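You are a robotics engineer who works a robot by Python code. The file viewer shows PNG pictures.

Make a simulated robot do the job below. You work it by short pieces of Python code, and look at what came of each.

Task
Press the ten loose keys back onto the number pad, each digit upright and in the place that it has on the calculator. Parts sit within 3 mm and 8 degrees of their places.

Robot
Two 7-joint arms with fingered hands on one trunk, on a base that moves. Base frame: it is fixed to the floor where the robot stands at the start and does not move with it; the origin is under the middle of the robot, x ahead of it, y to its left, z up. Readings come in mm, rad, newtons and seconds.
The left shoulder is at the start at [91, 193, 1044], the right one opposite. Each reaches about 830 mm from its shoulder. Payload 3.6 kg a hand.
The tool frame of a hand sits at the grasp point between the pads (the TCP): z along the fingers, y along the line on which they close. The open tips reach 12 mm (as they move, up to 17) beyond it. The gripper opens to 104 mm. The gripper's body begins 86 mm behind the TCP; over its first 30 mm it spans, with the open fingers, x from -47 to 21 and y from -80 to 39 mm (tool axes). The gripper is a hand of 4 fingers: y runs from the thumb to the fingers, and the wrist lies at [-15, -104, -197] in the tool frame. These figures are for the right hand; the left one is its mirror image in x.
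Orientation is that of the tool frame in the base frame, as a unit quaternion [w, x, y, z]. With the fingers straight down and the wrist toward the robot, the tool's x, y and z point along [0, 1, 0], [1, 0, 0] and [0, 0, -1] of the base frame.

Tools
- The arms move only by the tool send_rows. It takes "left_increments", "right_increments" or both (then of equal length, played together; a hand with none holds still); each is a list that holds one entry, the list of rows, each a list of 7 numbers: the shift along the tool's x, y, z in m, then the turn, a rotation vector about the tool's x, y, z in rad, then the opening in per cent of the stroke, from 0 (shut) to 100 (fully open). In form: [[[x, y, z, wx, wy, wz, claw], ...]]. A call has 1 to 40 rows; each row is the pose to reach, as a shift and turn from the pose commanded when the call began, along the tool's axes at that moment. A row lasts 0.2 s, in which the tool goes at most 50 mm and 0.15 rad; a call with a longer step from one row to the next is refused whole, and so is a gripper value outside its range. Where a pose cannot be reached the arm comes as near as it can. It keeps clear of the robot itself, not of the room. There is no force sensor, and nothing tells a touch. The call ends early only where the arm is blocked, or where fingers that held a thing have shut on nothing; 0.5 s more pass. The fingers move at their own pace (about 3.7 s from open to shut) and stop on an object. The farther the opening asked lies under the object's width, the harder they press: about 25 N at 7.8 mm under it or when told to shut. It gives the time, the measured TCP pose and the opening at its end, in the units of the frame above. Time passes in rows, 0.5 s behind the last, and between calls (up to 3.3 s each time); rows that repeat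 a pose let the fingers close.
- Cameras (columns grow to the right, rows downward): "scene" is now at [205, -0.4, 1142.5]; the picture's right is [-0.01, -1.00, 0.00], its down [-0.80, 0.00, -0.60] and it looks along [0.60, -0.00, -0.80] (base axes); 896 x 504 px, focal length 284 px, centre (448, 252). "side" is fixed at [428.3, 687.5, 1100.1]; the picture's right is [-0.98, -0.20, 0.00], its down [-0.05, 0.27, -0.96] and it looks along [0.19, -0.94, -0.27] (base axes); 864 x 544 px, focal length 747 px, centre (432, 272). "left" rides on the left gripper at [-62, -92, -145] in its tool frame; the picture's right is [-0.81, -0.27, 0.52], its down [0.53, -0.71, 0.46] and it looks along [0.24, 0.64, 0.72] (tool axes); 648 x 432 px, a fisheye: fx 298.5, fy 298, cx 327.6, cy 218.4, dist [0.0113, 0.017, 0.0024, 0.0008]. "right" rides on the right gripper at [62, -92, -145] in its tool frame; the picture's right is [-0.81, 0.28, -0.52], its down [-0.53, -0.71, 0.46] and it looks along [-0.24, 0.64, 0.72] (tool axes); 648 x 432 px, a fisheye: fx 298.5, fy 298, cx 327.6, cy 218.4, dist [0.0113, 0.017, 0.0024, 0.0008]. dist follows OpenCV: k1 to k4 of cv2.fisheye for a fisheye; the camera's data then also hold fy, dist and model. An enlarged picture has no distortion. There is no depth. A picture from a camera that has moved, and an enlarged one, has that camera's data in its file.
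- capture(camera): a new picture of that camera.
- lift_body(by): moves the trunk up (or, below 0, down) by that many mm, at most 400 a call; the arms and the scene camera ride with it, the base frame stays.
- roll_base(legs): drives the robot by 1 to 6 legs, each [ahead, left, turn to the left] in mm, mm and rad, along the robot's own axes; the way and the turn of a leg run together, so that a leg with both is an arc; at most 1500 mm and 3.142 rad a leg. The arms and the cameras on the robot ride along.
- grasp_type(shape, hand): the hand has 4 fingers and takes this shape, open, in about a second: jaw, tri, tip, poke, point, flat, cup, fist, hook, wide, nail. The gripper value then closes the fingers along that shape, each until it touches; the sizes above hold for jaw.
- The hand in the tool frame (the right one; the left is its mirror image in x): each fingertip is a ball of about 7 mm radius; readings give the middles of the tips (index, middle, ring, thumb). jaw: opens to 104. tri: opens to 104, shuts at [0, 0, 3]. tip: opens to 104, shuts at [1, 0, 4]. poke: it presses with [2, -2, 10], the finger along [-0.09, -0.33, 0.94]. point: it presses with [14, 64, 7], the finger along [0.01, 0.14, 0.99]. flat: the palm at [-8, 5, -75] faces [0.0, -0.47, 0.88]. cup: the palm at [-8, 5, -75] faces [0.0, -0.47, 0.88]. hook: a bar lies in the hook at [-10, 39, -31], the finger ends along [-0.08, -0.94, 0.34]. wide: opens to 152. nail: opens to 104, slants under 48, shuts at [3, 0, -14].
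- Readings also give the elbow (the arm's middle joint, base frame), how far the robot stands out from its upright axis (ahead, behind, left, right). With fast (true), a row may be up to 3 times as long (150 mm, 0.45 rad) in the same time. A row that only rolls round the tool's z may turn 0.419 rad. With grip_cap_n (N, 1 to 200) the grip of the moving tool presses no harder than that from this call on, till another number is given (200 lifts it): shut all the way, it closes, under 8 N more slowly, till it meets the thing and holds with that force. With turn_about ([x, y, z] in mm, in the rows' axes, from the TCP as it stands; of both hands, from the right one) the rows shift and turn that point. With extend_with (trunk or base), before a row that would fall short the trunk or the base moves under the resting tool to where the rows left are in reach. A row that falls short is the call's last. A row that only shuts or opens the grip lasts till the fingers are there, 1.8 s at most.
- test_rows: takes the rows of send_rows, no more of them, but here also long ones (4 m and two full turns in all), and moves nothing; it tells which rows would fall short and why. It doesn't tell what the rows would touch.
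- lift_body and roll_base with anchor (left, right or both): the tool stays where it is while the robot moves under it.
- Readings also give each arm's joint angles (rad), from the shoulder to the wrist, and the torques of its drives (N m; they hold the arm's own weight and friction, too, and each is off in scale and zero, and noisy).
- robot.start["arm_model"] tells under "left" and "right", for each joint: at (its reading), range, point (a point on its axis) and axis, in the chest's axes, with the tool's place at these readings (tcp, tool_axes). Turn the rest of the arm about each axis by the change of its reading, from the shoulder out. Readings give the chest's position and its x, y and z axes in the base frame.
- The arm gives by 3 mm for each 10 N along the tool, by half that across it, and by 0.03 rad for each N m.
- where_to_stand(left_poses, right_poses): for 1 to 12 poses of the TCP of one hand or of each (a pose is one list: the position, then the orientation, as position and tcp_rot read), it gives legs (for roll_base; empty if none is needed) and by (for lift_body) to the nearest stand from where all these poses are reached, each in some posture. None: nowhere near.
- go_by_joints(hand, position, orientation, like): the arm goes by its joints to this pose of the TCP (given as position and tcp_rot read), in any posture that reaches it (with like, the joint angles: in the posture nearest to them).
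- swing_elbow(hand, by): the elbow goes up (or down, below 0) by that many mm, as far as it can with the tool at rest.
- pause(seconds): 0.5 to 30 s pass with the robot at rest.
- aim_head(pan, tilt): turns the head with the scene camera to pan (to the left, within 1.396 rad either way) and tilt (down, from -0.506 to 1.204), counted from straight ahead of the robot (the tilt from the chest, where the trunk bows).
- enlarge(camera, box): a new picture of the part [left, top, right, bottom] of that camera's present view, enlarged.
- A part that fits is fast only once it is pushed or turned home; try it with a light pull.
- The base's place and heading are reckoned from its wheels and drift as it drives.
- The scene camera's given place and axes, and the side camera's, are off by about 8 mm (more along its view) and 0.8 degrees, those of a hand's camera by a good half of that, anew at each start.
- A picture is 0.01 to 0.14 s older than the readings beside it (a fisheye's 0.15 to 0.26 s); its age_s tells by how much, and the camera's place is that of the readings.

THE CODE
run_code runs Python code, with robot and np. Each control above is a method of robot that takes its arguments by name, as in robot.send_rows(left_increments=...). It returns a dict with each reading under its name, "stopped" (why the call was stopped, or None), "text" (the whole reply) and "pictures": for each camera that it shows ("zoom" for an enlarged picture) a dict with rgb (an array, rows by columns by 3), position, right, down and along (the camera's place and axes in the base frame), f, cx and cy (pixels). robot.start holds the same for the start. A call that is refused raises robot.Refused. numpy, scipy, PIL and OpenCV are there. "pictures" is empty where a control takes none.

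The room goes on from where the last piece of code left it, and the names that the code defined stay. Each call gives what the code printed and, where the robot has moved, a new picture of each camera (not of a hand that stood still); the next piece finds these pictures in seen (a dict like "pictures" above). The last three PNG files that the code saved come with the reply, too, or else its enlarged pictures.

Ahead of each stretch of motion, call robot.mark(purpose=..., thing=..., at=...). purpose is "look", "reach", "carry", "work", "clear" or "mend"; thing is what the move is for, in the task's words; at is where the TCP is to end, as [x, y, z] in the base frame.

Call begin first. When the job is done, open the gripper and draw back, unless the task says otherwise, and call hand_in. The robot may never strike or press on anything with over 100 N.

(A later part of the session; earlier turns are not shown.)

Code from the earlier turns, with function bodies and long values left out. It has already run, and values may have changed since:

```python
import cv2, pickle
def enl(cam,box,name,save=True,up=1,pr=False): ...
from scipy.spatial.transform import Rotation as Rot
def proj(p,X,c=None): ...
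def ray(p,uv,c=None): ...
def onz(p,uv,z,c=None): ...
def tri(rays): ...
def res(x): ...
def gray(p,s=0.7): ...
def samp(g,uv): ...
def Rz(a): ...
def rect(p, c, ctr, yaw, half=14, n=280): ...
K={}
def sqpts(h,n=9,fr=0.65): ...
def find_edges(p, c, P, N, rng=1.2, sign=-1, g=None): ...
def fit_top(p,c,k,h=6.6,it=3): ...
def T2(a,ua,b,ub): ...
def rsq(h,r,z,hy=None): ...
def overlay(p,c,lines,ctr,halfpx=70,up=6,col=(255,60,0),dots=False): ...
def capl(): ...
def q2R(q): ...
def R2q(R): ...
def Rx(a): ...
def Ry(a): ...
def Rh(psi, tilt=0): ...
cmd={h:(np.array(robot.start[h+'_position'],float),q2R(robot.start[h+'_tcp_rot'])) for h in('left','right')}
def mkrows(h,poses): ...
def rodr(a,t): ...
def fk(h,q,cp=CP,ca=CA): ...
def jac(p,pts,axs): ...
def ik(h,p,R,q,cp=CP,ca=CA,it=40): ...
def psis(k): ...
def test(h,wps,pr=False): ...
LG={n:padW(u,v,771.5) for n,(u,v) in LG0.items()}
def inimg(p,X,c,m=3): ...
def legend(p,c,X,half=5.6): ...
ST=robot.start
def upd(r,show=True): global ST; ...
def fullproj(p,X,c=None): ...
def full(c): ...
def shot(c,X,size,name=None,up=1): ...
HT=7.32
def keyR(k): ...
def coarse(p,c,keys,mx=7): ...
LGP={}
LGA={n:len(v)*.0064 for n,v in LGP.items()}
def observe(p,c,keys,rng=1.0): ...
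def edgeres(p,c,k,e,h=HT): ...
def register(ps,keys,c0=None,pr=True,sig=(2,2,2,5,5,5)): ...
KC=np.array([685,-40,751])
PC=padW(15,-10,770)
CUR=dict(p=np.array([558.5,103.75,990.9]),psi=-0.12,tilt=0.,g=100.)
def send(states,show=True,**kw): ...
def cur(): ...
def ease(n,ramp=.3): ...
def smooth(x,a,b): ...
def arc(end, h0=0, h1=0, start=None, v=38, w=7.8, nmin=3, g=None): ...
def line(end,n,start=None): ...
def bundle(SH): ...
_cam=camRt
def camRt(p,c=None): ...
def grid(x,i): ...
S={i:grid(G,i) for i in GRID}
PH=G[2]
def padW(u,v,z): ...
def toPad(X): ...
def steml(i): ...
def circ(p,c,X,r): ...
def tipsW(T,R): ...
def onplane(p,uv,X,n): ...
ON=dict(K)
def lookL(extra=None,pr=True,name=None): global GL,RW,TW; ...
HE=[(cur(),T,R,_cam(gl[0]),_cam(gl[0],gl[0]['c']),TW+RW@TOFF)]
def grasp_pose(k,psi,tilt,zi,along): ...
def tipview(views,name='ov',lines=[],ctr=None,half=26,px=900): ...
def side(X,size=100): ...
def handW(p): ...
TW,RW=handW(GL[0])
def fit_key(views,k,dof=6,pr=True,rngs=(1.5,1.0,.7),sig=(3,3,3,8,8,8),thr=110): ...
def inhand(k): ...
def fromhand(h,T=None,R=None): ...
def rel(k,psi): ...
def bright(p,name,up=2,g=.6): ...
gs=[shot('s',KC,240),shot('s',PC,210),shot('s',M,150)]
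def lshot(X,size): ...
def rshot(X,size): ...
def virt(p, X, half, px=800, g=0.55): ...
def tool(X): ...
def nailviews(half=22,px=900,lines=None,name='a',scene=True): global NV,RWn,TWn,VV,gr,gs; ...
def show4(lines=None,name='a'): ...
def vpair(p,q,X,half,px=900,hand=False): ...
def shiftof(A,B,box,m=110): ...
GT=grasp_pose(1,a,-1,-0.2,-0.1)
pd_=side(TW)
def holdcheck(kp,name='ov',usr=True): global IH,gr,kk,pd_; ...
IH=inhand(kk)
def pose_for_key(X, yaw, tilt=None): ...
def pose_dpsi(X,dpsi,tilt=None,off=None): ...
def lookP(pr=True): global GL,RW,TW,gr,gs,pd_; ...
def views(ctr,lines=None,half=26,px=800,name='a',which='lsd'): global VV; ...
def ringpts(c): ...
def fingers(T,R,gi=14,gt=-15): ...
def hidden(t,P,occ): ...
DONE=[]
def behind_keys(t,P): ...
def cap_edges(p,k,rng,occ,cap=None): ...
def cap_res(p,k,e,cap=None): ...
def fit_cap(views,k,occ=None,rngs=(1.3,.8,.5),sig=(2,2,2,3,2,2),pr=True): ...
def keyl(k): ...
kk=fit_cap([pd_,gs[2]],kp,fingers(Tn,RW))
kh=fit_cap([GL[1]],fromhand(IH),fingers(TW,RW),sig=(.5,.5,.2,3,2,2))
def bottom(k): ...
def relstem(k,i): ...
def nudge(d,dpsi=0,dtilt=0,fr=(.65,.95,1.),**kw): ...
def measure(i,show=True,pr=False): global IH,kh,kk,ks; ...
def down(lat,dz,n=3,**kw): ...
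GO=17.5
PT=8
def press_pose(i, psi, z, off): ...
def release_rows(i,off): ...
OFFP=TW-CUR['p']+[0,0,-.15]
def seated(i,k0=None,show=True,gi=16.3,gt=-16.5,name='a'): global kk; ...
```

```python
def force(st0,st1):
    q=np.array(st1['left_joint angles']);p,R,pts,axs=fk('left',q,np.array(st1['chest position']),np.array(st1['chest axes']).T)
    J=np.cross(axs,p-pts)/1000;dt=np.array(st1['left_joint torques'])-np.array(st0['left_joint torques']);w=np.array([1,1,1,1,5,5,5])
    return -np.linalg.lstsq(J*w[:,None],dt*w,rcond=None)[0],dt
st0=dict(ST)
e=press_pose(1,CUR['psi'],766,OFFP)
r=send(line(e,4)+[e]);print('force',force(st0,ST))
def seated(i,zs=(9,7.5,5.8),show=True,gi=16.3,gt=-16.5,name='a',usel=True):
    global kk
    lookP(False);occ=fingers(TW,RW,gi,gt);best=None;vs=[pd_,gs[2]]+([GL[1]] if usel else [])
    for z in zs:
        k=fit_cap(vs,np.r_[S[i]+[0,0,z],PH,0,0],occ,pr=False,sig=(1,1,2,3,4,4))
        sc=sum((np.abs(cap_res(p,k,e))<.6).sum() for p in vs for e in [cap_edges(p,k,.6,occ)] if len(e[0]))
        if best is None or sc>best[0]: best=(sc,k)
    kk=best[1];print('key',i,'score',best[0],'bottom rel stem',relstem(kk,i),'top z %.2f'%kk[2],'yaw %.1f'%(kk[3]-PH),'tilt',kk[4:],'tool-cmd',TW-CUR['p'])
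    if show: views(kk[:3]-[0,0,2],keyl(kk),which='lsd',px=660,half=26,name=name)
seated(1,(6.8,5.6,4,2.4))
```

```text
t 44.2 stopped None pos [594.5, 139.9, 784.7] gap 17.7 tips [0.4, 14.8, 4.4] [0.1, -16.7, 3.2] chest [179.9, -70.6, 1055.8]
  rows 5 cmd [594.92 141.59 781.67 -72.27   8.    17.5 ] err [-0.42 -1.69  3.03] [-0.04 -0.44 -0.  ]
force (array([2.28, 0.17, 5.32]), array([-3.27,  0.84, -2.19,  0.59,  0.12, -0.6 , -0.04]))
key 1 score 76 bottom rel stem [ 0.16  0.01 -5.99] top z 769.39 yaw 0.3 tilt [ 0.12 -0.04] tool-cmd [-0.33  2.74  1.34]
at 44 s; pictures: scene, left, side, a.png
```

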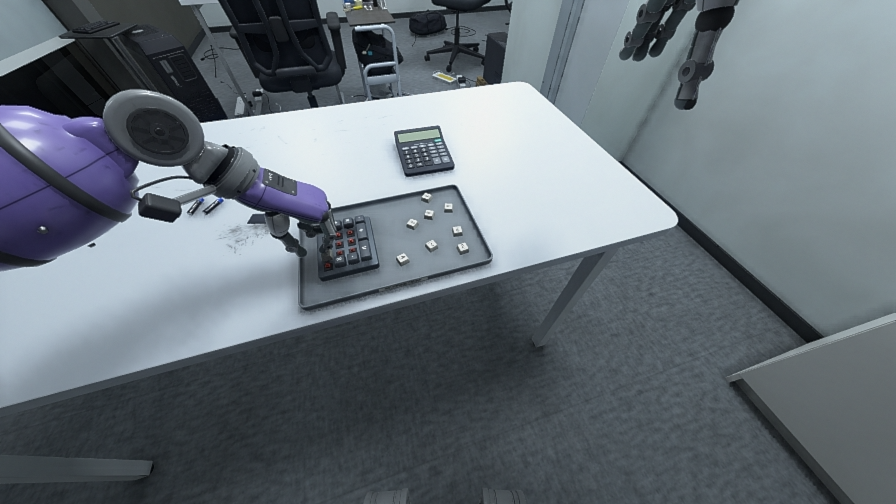

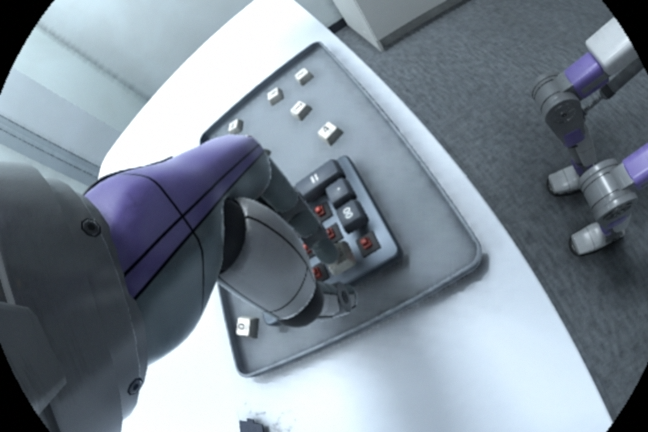

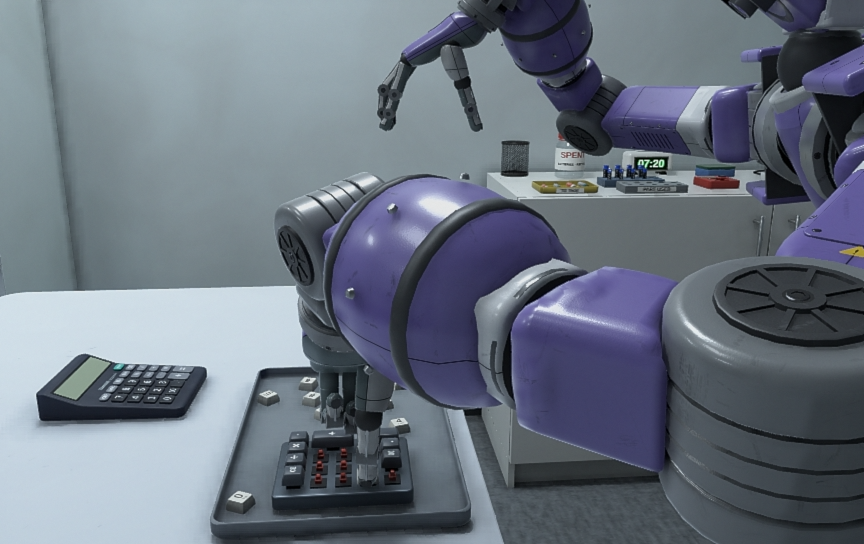

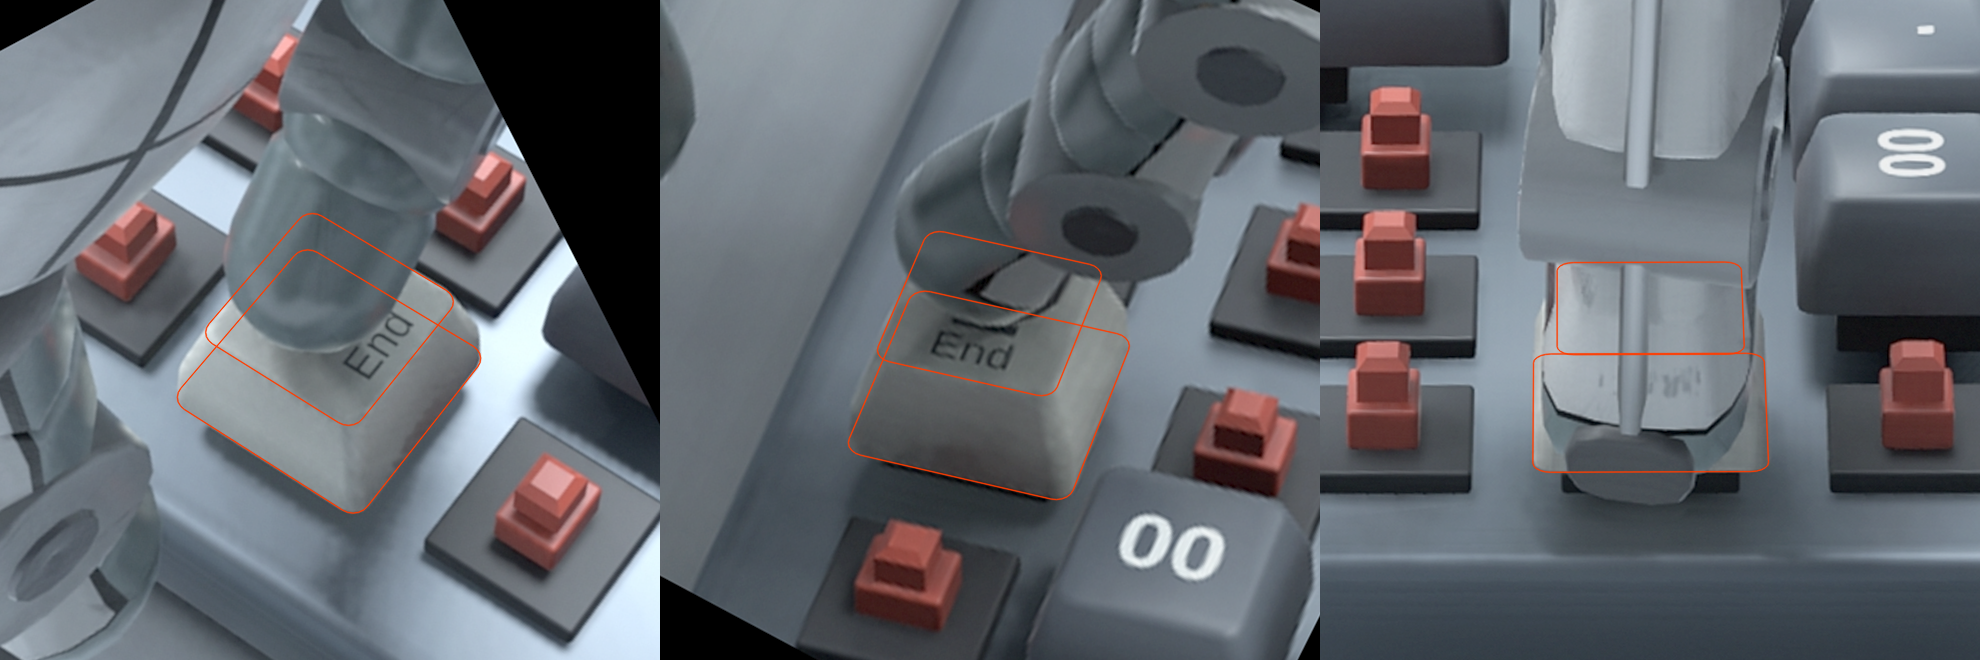

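```python
e=press_pose(1,CUR['psi'],762.5,OFFP)
r=send(line(e,3)+[e]);print('force',force(st0,ST))
seated(1,(3.6,2.4))
```

```text
t 45.1 stopped None pos [595.4, 140.2, 784.7] gap 17.6 tips [-0.5, 14.0, 2.7] [0.1, -16.7, 3.2] chest [180.0, -71.3, 1054.9]
  rows 4 cmd [594.92 141.59 778.17 -72.27   8.    17.5 ] err [ 0.48 -1.39  6.53] [-0.27 -0.48 -0.  ]
force (array([-0.53, -0.32, 12.56]), array([-5.29,  0.46, -3.97, -0.74, -0.74, -0.66, -0.31]))
key 1 score 67 bottom rel stem [ 0.15 -0.03 -5.91] top z 769.47 yaw 0.4 tilt [-0.12 -0.28] tool-cmd [-0.14  2.47  4.65]
at 45 s; pictures: scene, side, a.png
```

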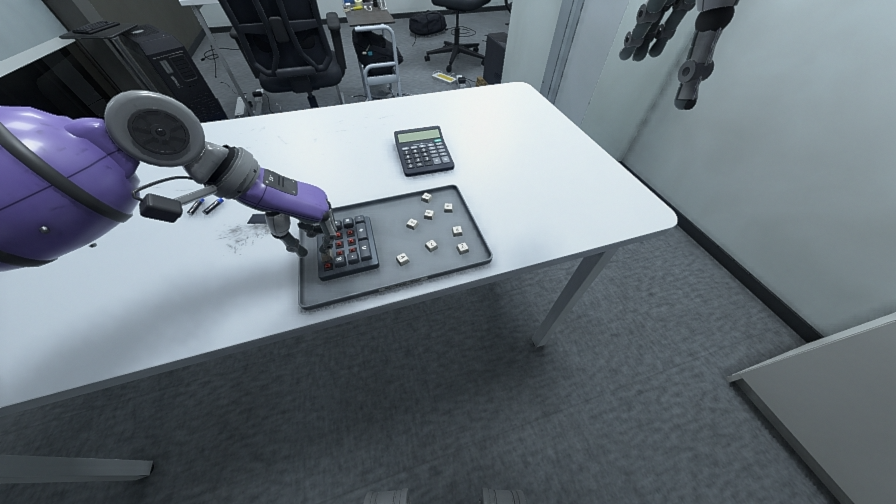

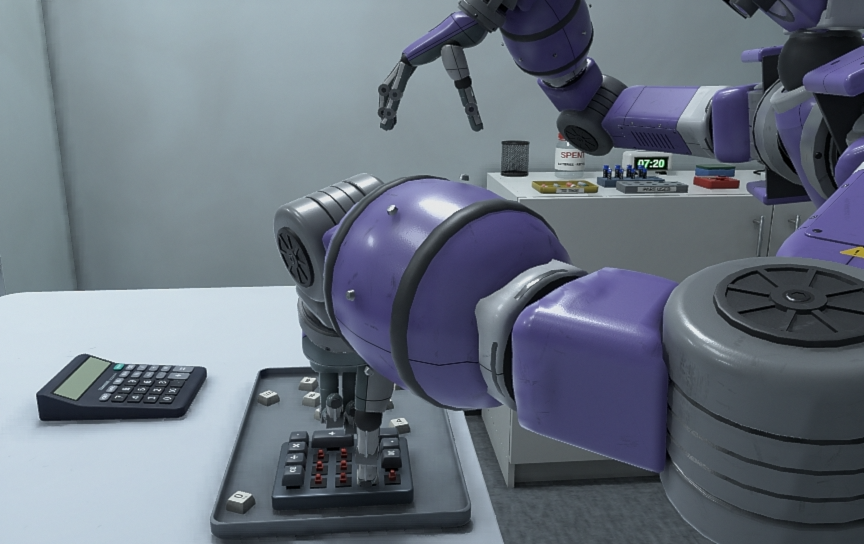

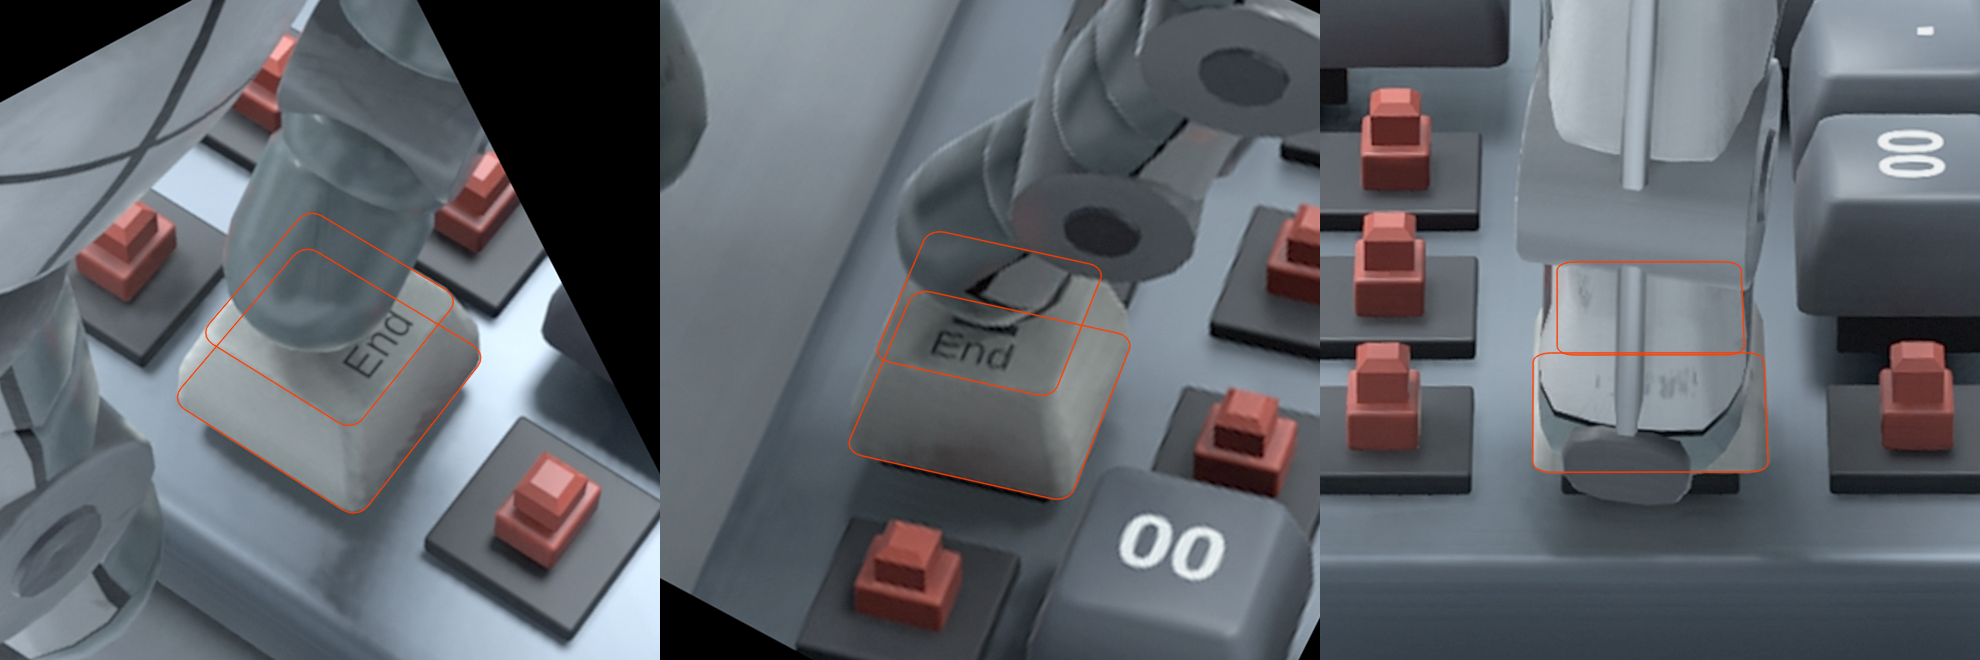

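```python
e=press_pose(1,CUR['psi'],779,OFFP)
r=send(line(e,3)+[e])
seated(1,(6.8,5.6))
```

```text
t 46.1 stopped None pos [595.3, 140.7, 794.9] gap 18.0 tips [-0.3, 18.3, 4.0] [0.1, -16.7, 3.2] chest [180.9, -71.5, 1056.6]
  rows 4 cmd [594.92 141.59 794.67 -72.27   8.    17.5 ] err [ 0.38 -0.89  0.23] [ 0.02 -0.09  0.02]
key 1 score 121 bottom rel stem [ 0.16  0.02 -3.87] top z 771.51 yaw 0.4 tilt [-0.05  0.7 ] tool-cmd [-0.98  4.13 -2.72]
at 46 s; pictures: scene, left, side, a.png
```

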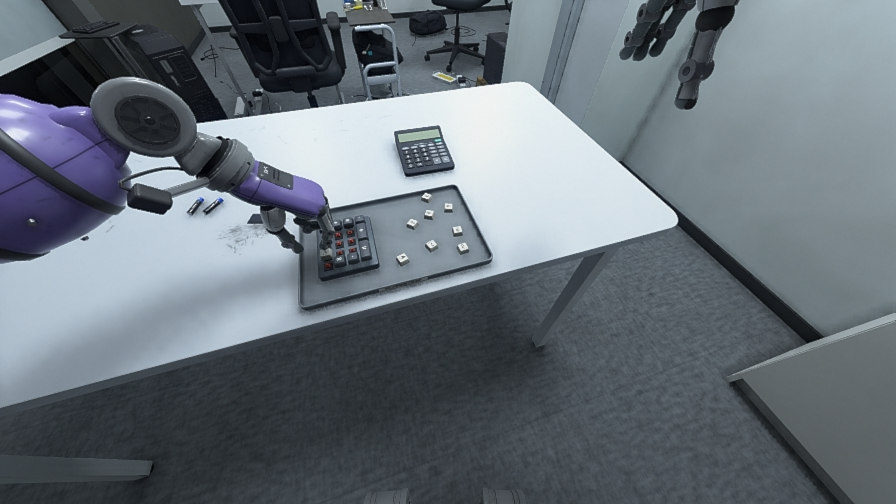

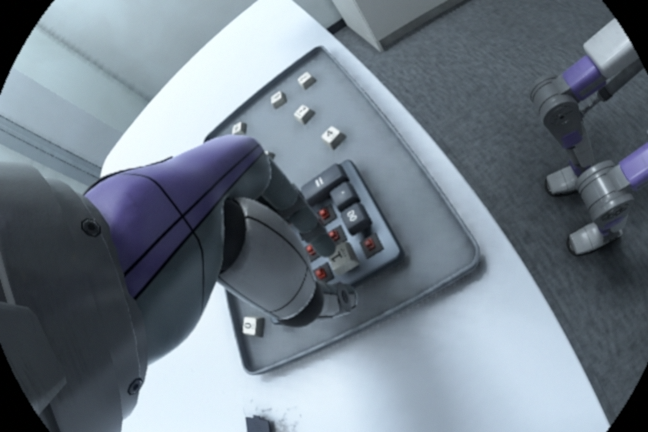

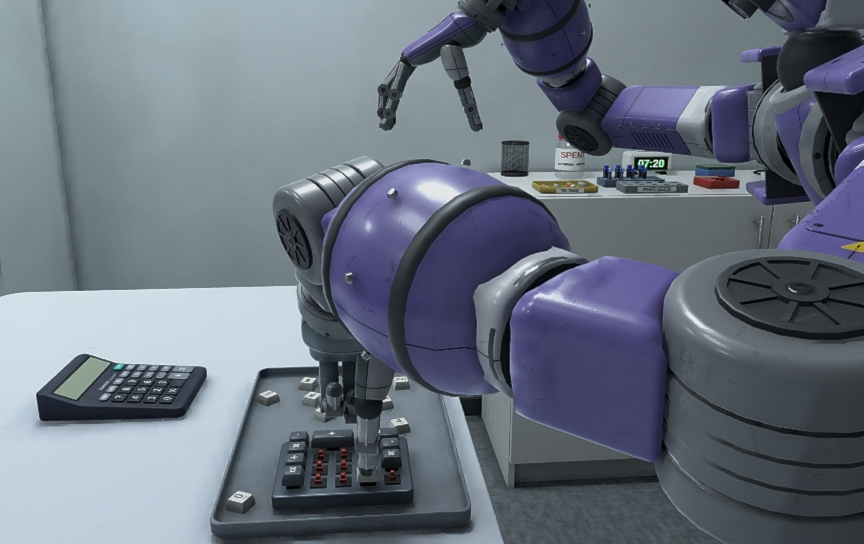

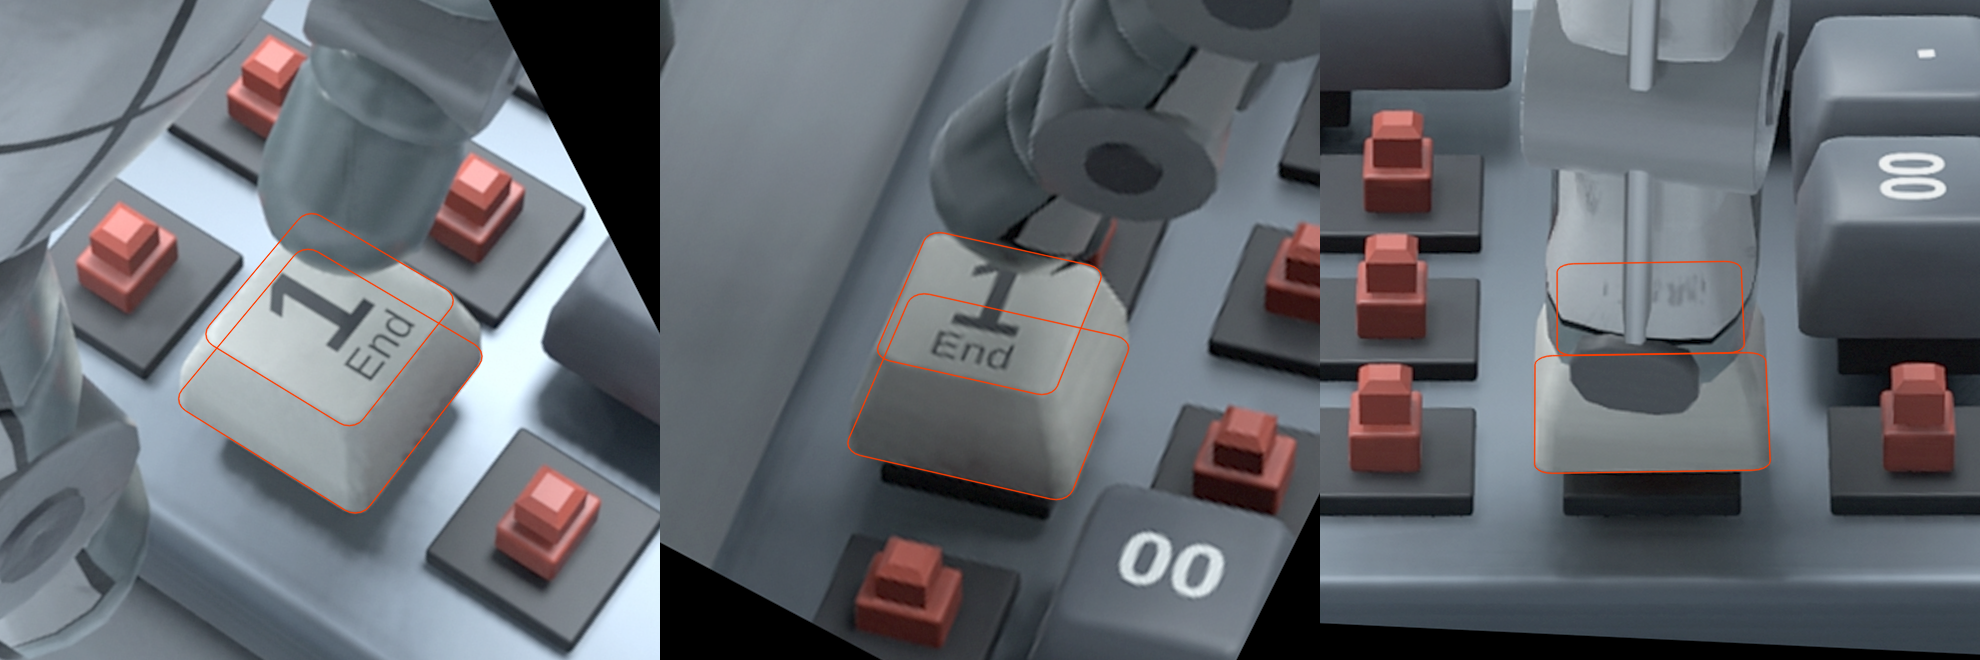

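```python
for i in S: S[i]=S[i]+Rz(PH)@np.array([.15,0,0])
SEAT={1:np.r_[kk[:3],kk[3]]}
robot.mark(purpose='work',thing='key 1',at=[600,125,783])
g=np.array([600.1,125.7,777.8,-72.27,-1,GO]);g0=g.copy();g0[5]=0;g0[1]-=.5;g0[2]-=.4;g1=g0.copy();g1[2]+=5
r=send(arc(g,3,16,v=10,w=5)+[g0,g0,g1,g1,g1],grip_cap_n=1)
seated(1,(5.6,8,10),gi=13,gt=-14)
```

```text
t 49.1 stopped None pos [600.7, 124.7, 783.9] gap 9.5 tips [-0.6, 10.5, 3.9] [-0.4, -12.5, 3.3] chest [181.1, -71.6, 1056.1]
  rows 11 cmd [600.1  125.2  782.4  -72.27  -1.     0.  ] err [ 0.6 -0.5  1.5] [-0.05  0.03 -0.12]
key 1 score 74 bottom rel stem [-0.07 -0.13 -3.81] top z 771.57 yaw 0.3 tilt [-0.78  0.07] tool-cmd [-0.48  3.68 -1.98]
at 52 s; pictures: scene, left, side, a.png
```

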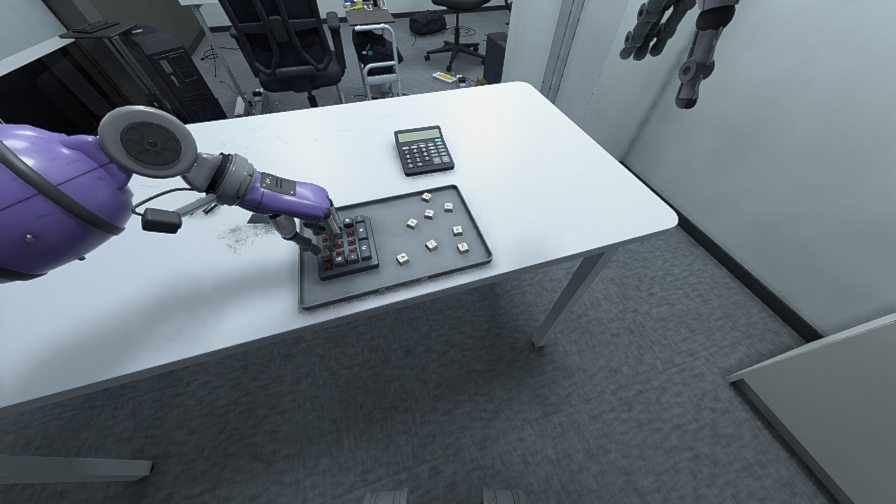

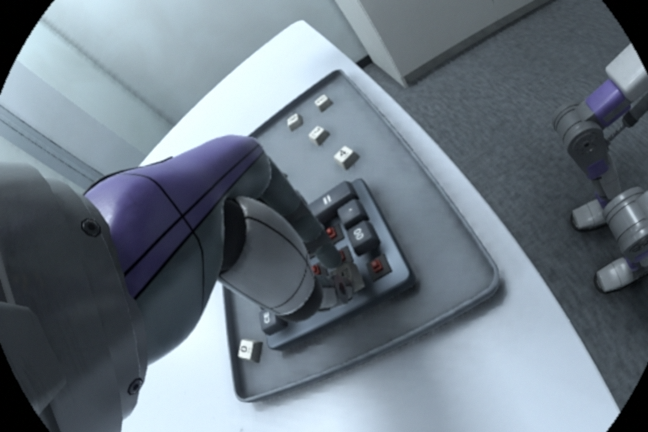

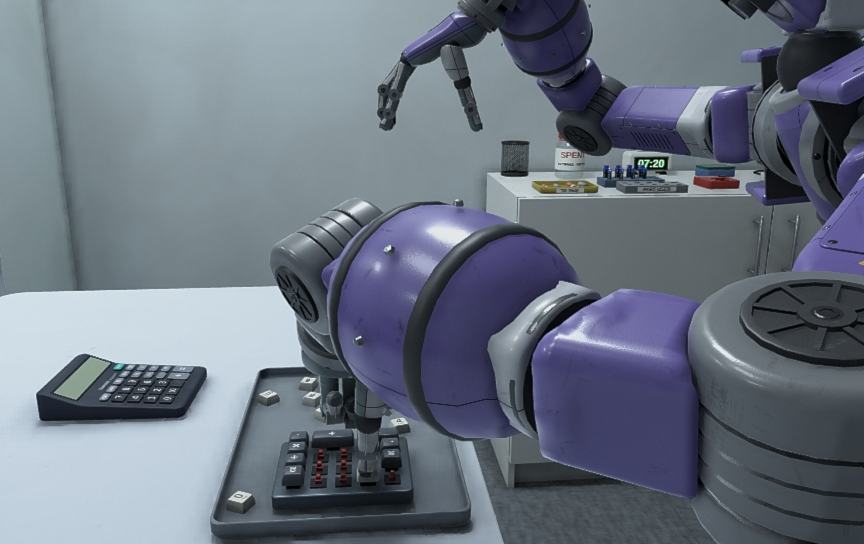

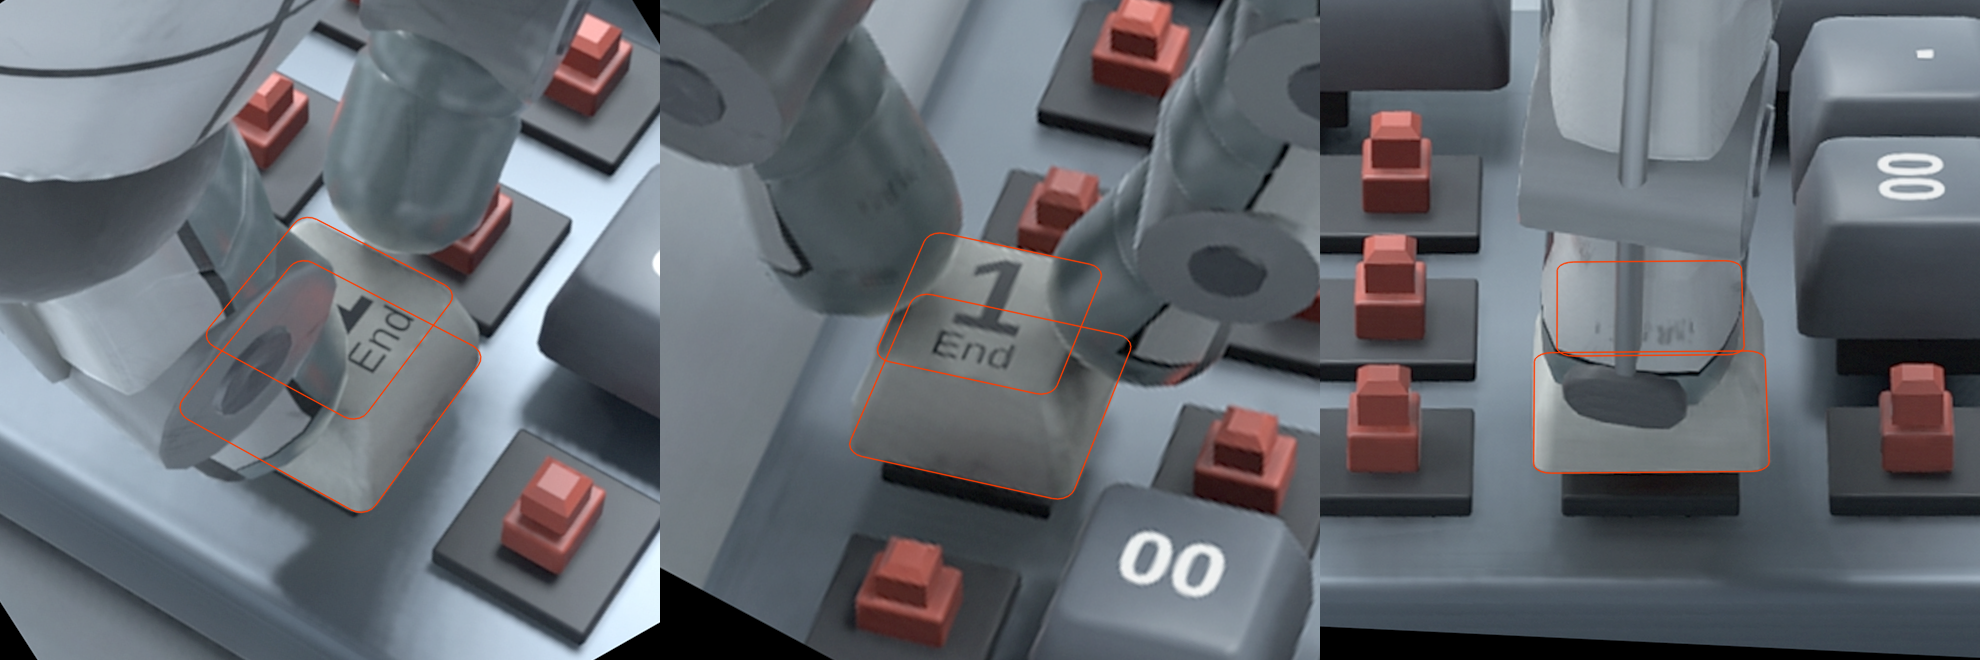

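```python
DONE.append(1);ON[1]=np.r_[S[1][:2],771.52,PH+.2]
def reach(k,psi,tilt,zi,off,h0=28,h1=45,hov=11,g=20.5,along=0.3):
    global GT,GP
    GT=grasp_pose(k,psi,tilt,zi,along);GP=(k,psi,tilt,g)
    robot.mark(purpose='reach',thing='key %d'%k,at=[float(v) for v in GT])
    e=np.r_[GT-off+[0,0,hov],psi,tilt,g]
    return arc(e,h0,h1)+[e,e]
a,b=psis(0)
rows=reach(0,a,-6.5,2.3,np.array([-.7,3.2,-1.8]),h0=24,h1=50,g=20)
for s in rows: print(toPad(s[:3]),round(s[3]))
s=cur();s[5]=20
print(robot.test_rows(left_increments=[mkrows('left',[(x[:3],Rh(x[3],x[4]),x[5]) for x in rows])])['text'])
```

```text
[-20.32  17.02 789.08] -72
[ -6.27  17.88 799.4 ] -75
[ 15.26  19.2  804.33] -81
[ 39.12  20.66 805.8 ] -87
[ 61.93  22.06 803.17] -93
[ 80.34  23.18 793.38] -99
[ 86.26  23.55 775.77] -100
[ 86.37  23.55 768.99] -100
[ 86.37  23.55 768.99] -100
[ 86.37  23.55 768.99] -100
every row is in reach
left fingertips at the last pose, as now bent (base frame): [[697.0, 151.0, 767.0], [711.0, 169.0, 818.0], [727.0, 171.0, 825.0], [702.0, 174.0, 765.0]]
at 53 s; pictures: scene, side
```

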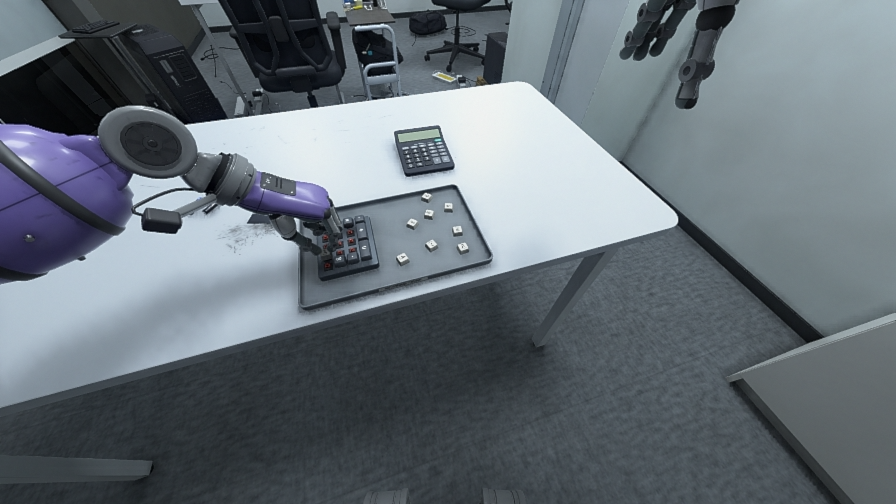

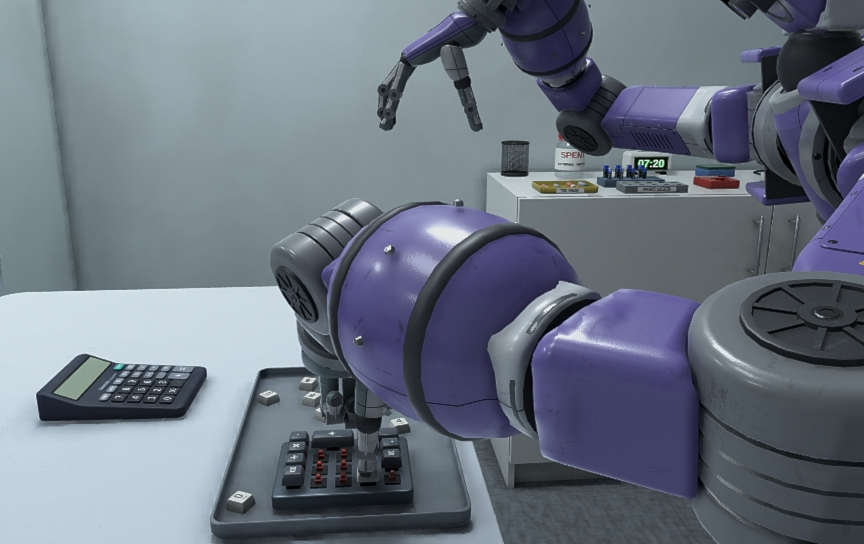

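```python
def soft_end(rows):
    rows=[np.array(x) for x in rows]
    while len(rows)>2 and np.allclose(rows[-1],rows[-2]): rows.pop()
    e=rows[-1];d=rows[-2]-e
    return rows[:-1]+[e+d*.2,e+d*.03,e]
r=send([s]+soft_end(rows))
def lookK(k,pr=True):
    global TW,RW,GL,gs,pd_
    T=CUR['p'];R=cmd['left'][1]
    GL=[shot('l',T+R@np.array([-20,-10,20]),190),shot('l',T+R@np.array([0,0,10]),66)]
    for X,sz in[(T+R@np.array([-45,-35,15]),100),(T+R@np.array([-45,45,15]),100),(PC,130)]:
        try: GL.append(shot('l',X,sz))
        except robot.Refused: pass
    register(GL,ON,pr=pr);TW,RW=handW(GL[0])
    er=np.degrees(Rot.from_matrix(RW@R.T).as_rotvec())
    print('tool minus cmd',TW-T,'rot',er)
    HE.append((cur(),np.array(ST['left_position']),R,_cam(GL[0]),_cam(GL[0],GL[0]['c']),TW.copy()))
    gs=[shot('s',KC,240),shot('s',PC,210),shot('s',TW-[0,0,8],120)]
    if k!=0: gs=[gs[1],gs[0],gs[2]]
    register(gs,ON,pr=pr)
    pd_=side(TW-[0,0,8])
lookK(0);rel(K[0],a)
wall=[np.array([padW(103.5,v,z) for v in(0,55)]) for z in(742.2,753.2)]
views(K[0][:3]+[0,0,3],keyl(K[0])+wall,px=660,half=32)
```

```text
t 57.4 stopped None pos [699.0, 161.6, 769.2] gap 21.1 tips [-0.7, 16.7, 3.7] [0.3, -18.2, 3.3] chest [181.0, -71.6, 1056.1]
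  rows 11 cmd [ 701.05  162.93  768.99 -100.24   -6.5    20.  ] err [-2.05 -1.33  0.21] [-0.07 -0.02 -0.34]
l reg [-1.42  3.02 -0.8  -5.43 -0.3   6.59] bias -0.26 rms 0.42 [(['CE', 'div', 'x', '-', '+', '='], [1]), ([], []), (['CE'], []), (['CE', 'div', 'x', '+'], [7, 1]), (['CE', 'div', 'x', '-', '+', '=', '00'], [3, 9, 7, 2, 4, 1])]
tool minus cmd [-0.    3.17 -1.02] rot [-0.2   0.19 -0.18]
s reg [-2.27 -0.87 -4.71 10.43  7.06 -2.73] bias 0.14 rms 0.22 [([], [5, 6, 8, 3, 9, 7, 2]), (['CE', 'div', 'x', '-', '+', '=', '00', '.'], [1]), (['CE', 'div'], [])]
closed tips rel key [14.77  0.84 14.14] [-14.33   0.53  11.61]
at 57 s; pictures: scene, left, side, a.png
```

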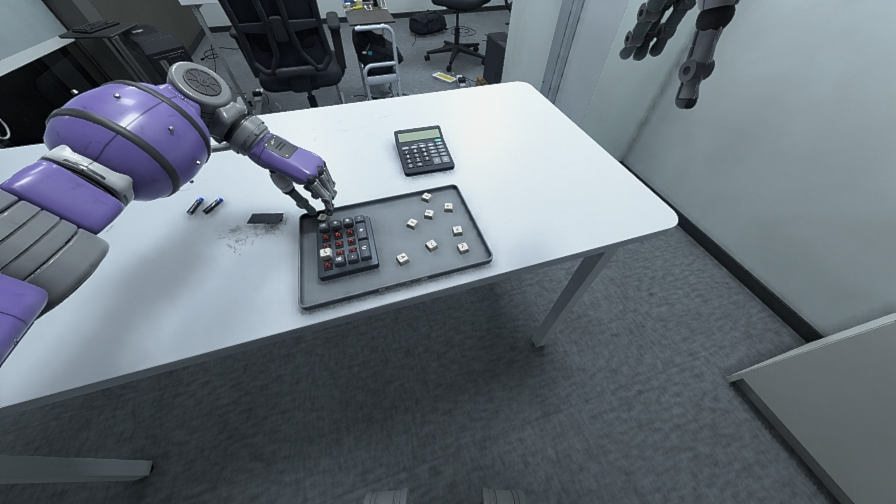

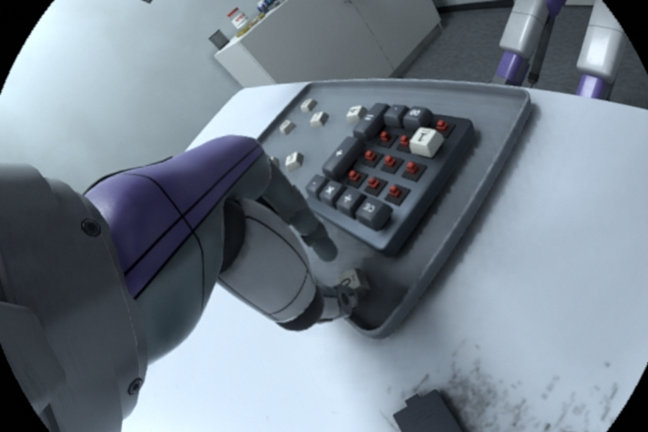

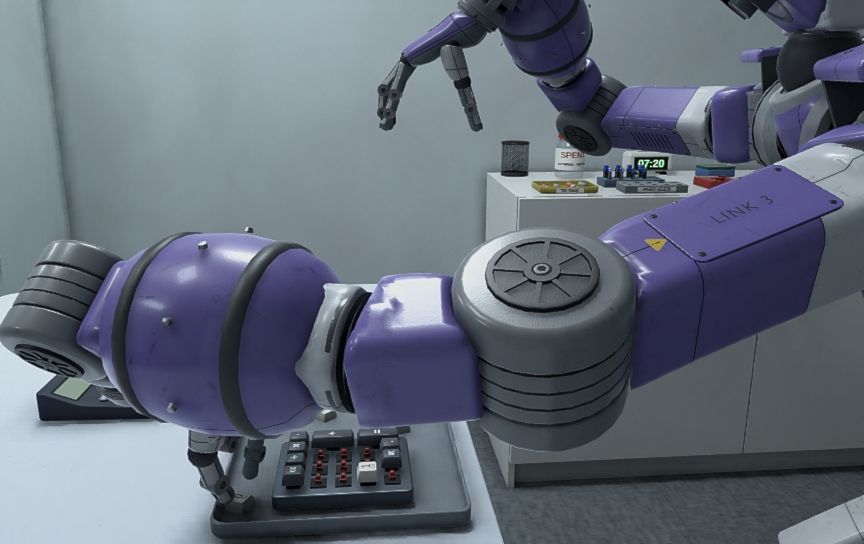

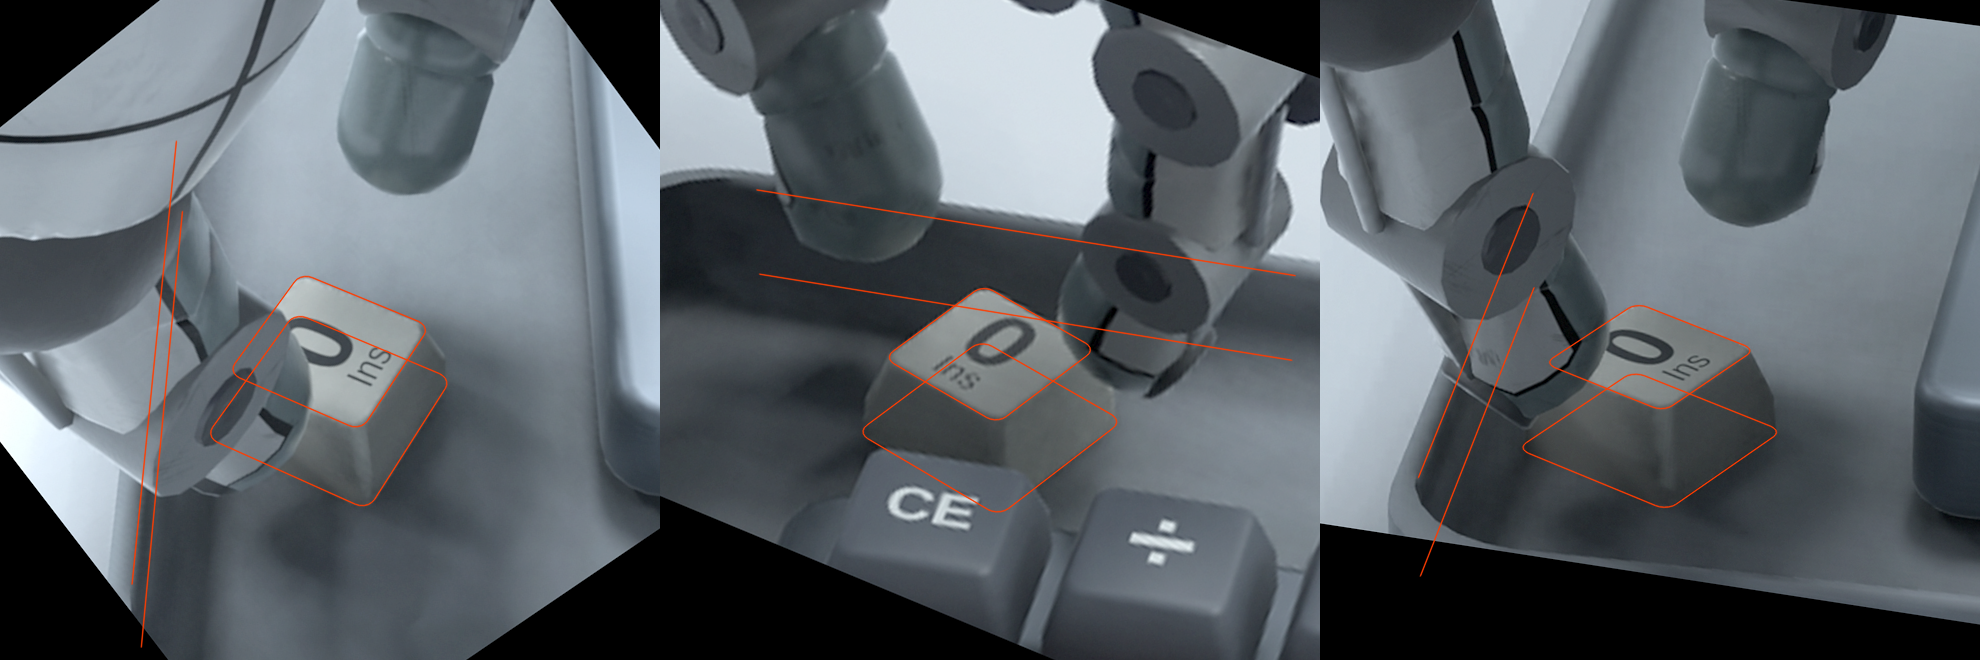

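```python
HPOLY=np.array([(0,150),(90,174),(210,131),(257,129),(279,157),(314,202),(341,243),(327,264),(324,280),(347,282),(363,300),(358,323),(295,339),(262,324),(218,290),(154,368),(134,432),(0,432)],np.float32)
def observe(p,c,keys,rng=1.0):
    L={};E={}
    def hid(X):
        if p['cam']!='l': return np.zeros(len(X),bool)
        return np.array([cv2.pointPolygonTest(HPOLY,(float(u),float(v)),False)>0 for u,v in fullproj(full('l'),X,c)])
    for n,X in LG.items():
        if hid(X+LGP[n][::max(1,len(LGP[n])//12)]).any(): continue
        o=legend(p,c,X)
        if o and o[2]<.5 and .7*LGA[n]-.3<o[1]<1.45*LGA[n]+1.2 and np.linalg.norm(o[3]-X)<rng*1.3: L[n]=o[0]
    P,N=sqpts(HT)
    for i,k in keys.items():
        R=keyR(k)
        if not inimg(p,k[:3],c,5): continue
        PW=P@R.T+k[:3];NW=N@R.T
        uv,st=find_edges(p,c,PW,NW,rng)
        ins=samp(gray(p),proj(p,PW-NW*.8,c))
        m=(st>2.5)&(ins>(60 if p['cam']=='l' else 150))&~hid(PW)
        if m.sum()>=9: E[i]=(uv[m],P[m],N[m])
    return L,E
def descend():
    k,psi,tilt,g=GP
    e=cur();e[:3]+=GT-TW
    return send([cur()+(e-cur())*np.r_[min(1,f*2.5),min(1,f*2.5),f,1,1,1] for f in(.3,.72,.94,.995,1)])
r=descend()
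lookK(0,False);rel(K[0],a)
views(K[0][:3]-[0,0,2],keyl(K[0]),px=660,half=28)
```

```text
t 58.9 stopped None pos [698.3, 161.9, 758.7] gap 19.8 tips [-0.7, 16.7, 3.7] [-1.0, -18.4, 3.5] chest [180.8, -71.7, 1056.1]
  rows 5 cmd [ 700.35  162.96  757.21 -100.24   -6.5    20.  ] err [-2.05 -1.06  1.49] [-0.07 -0.01 -0.22]
tool minus cmd [-0.53  3.5  -1.65] rot [-0.07  0.1   0.02]
closed tips rel key [14.63 -0.37  1.69] [-14.48  -0.79  -0.76]
at 59 s; pictures: scene, left, side, a.png
```

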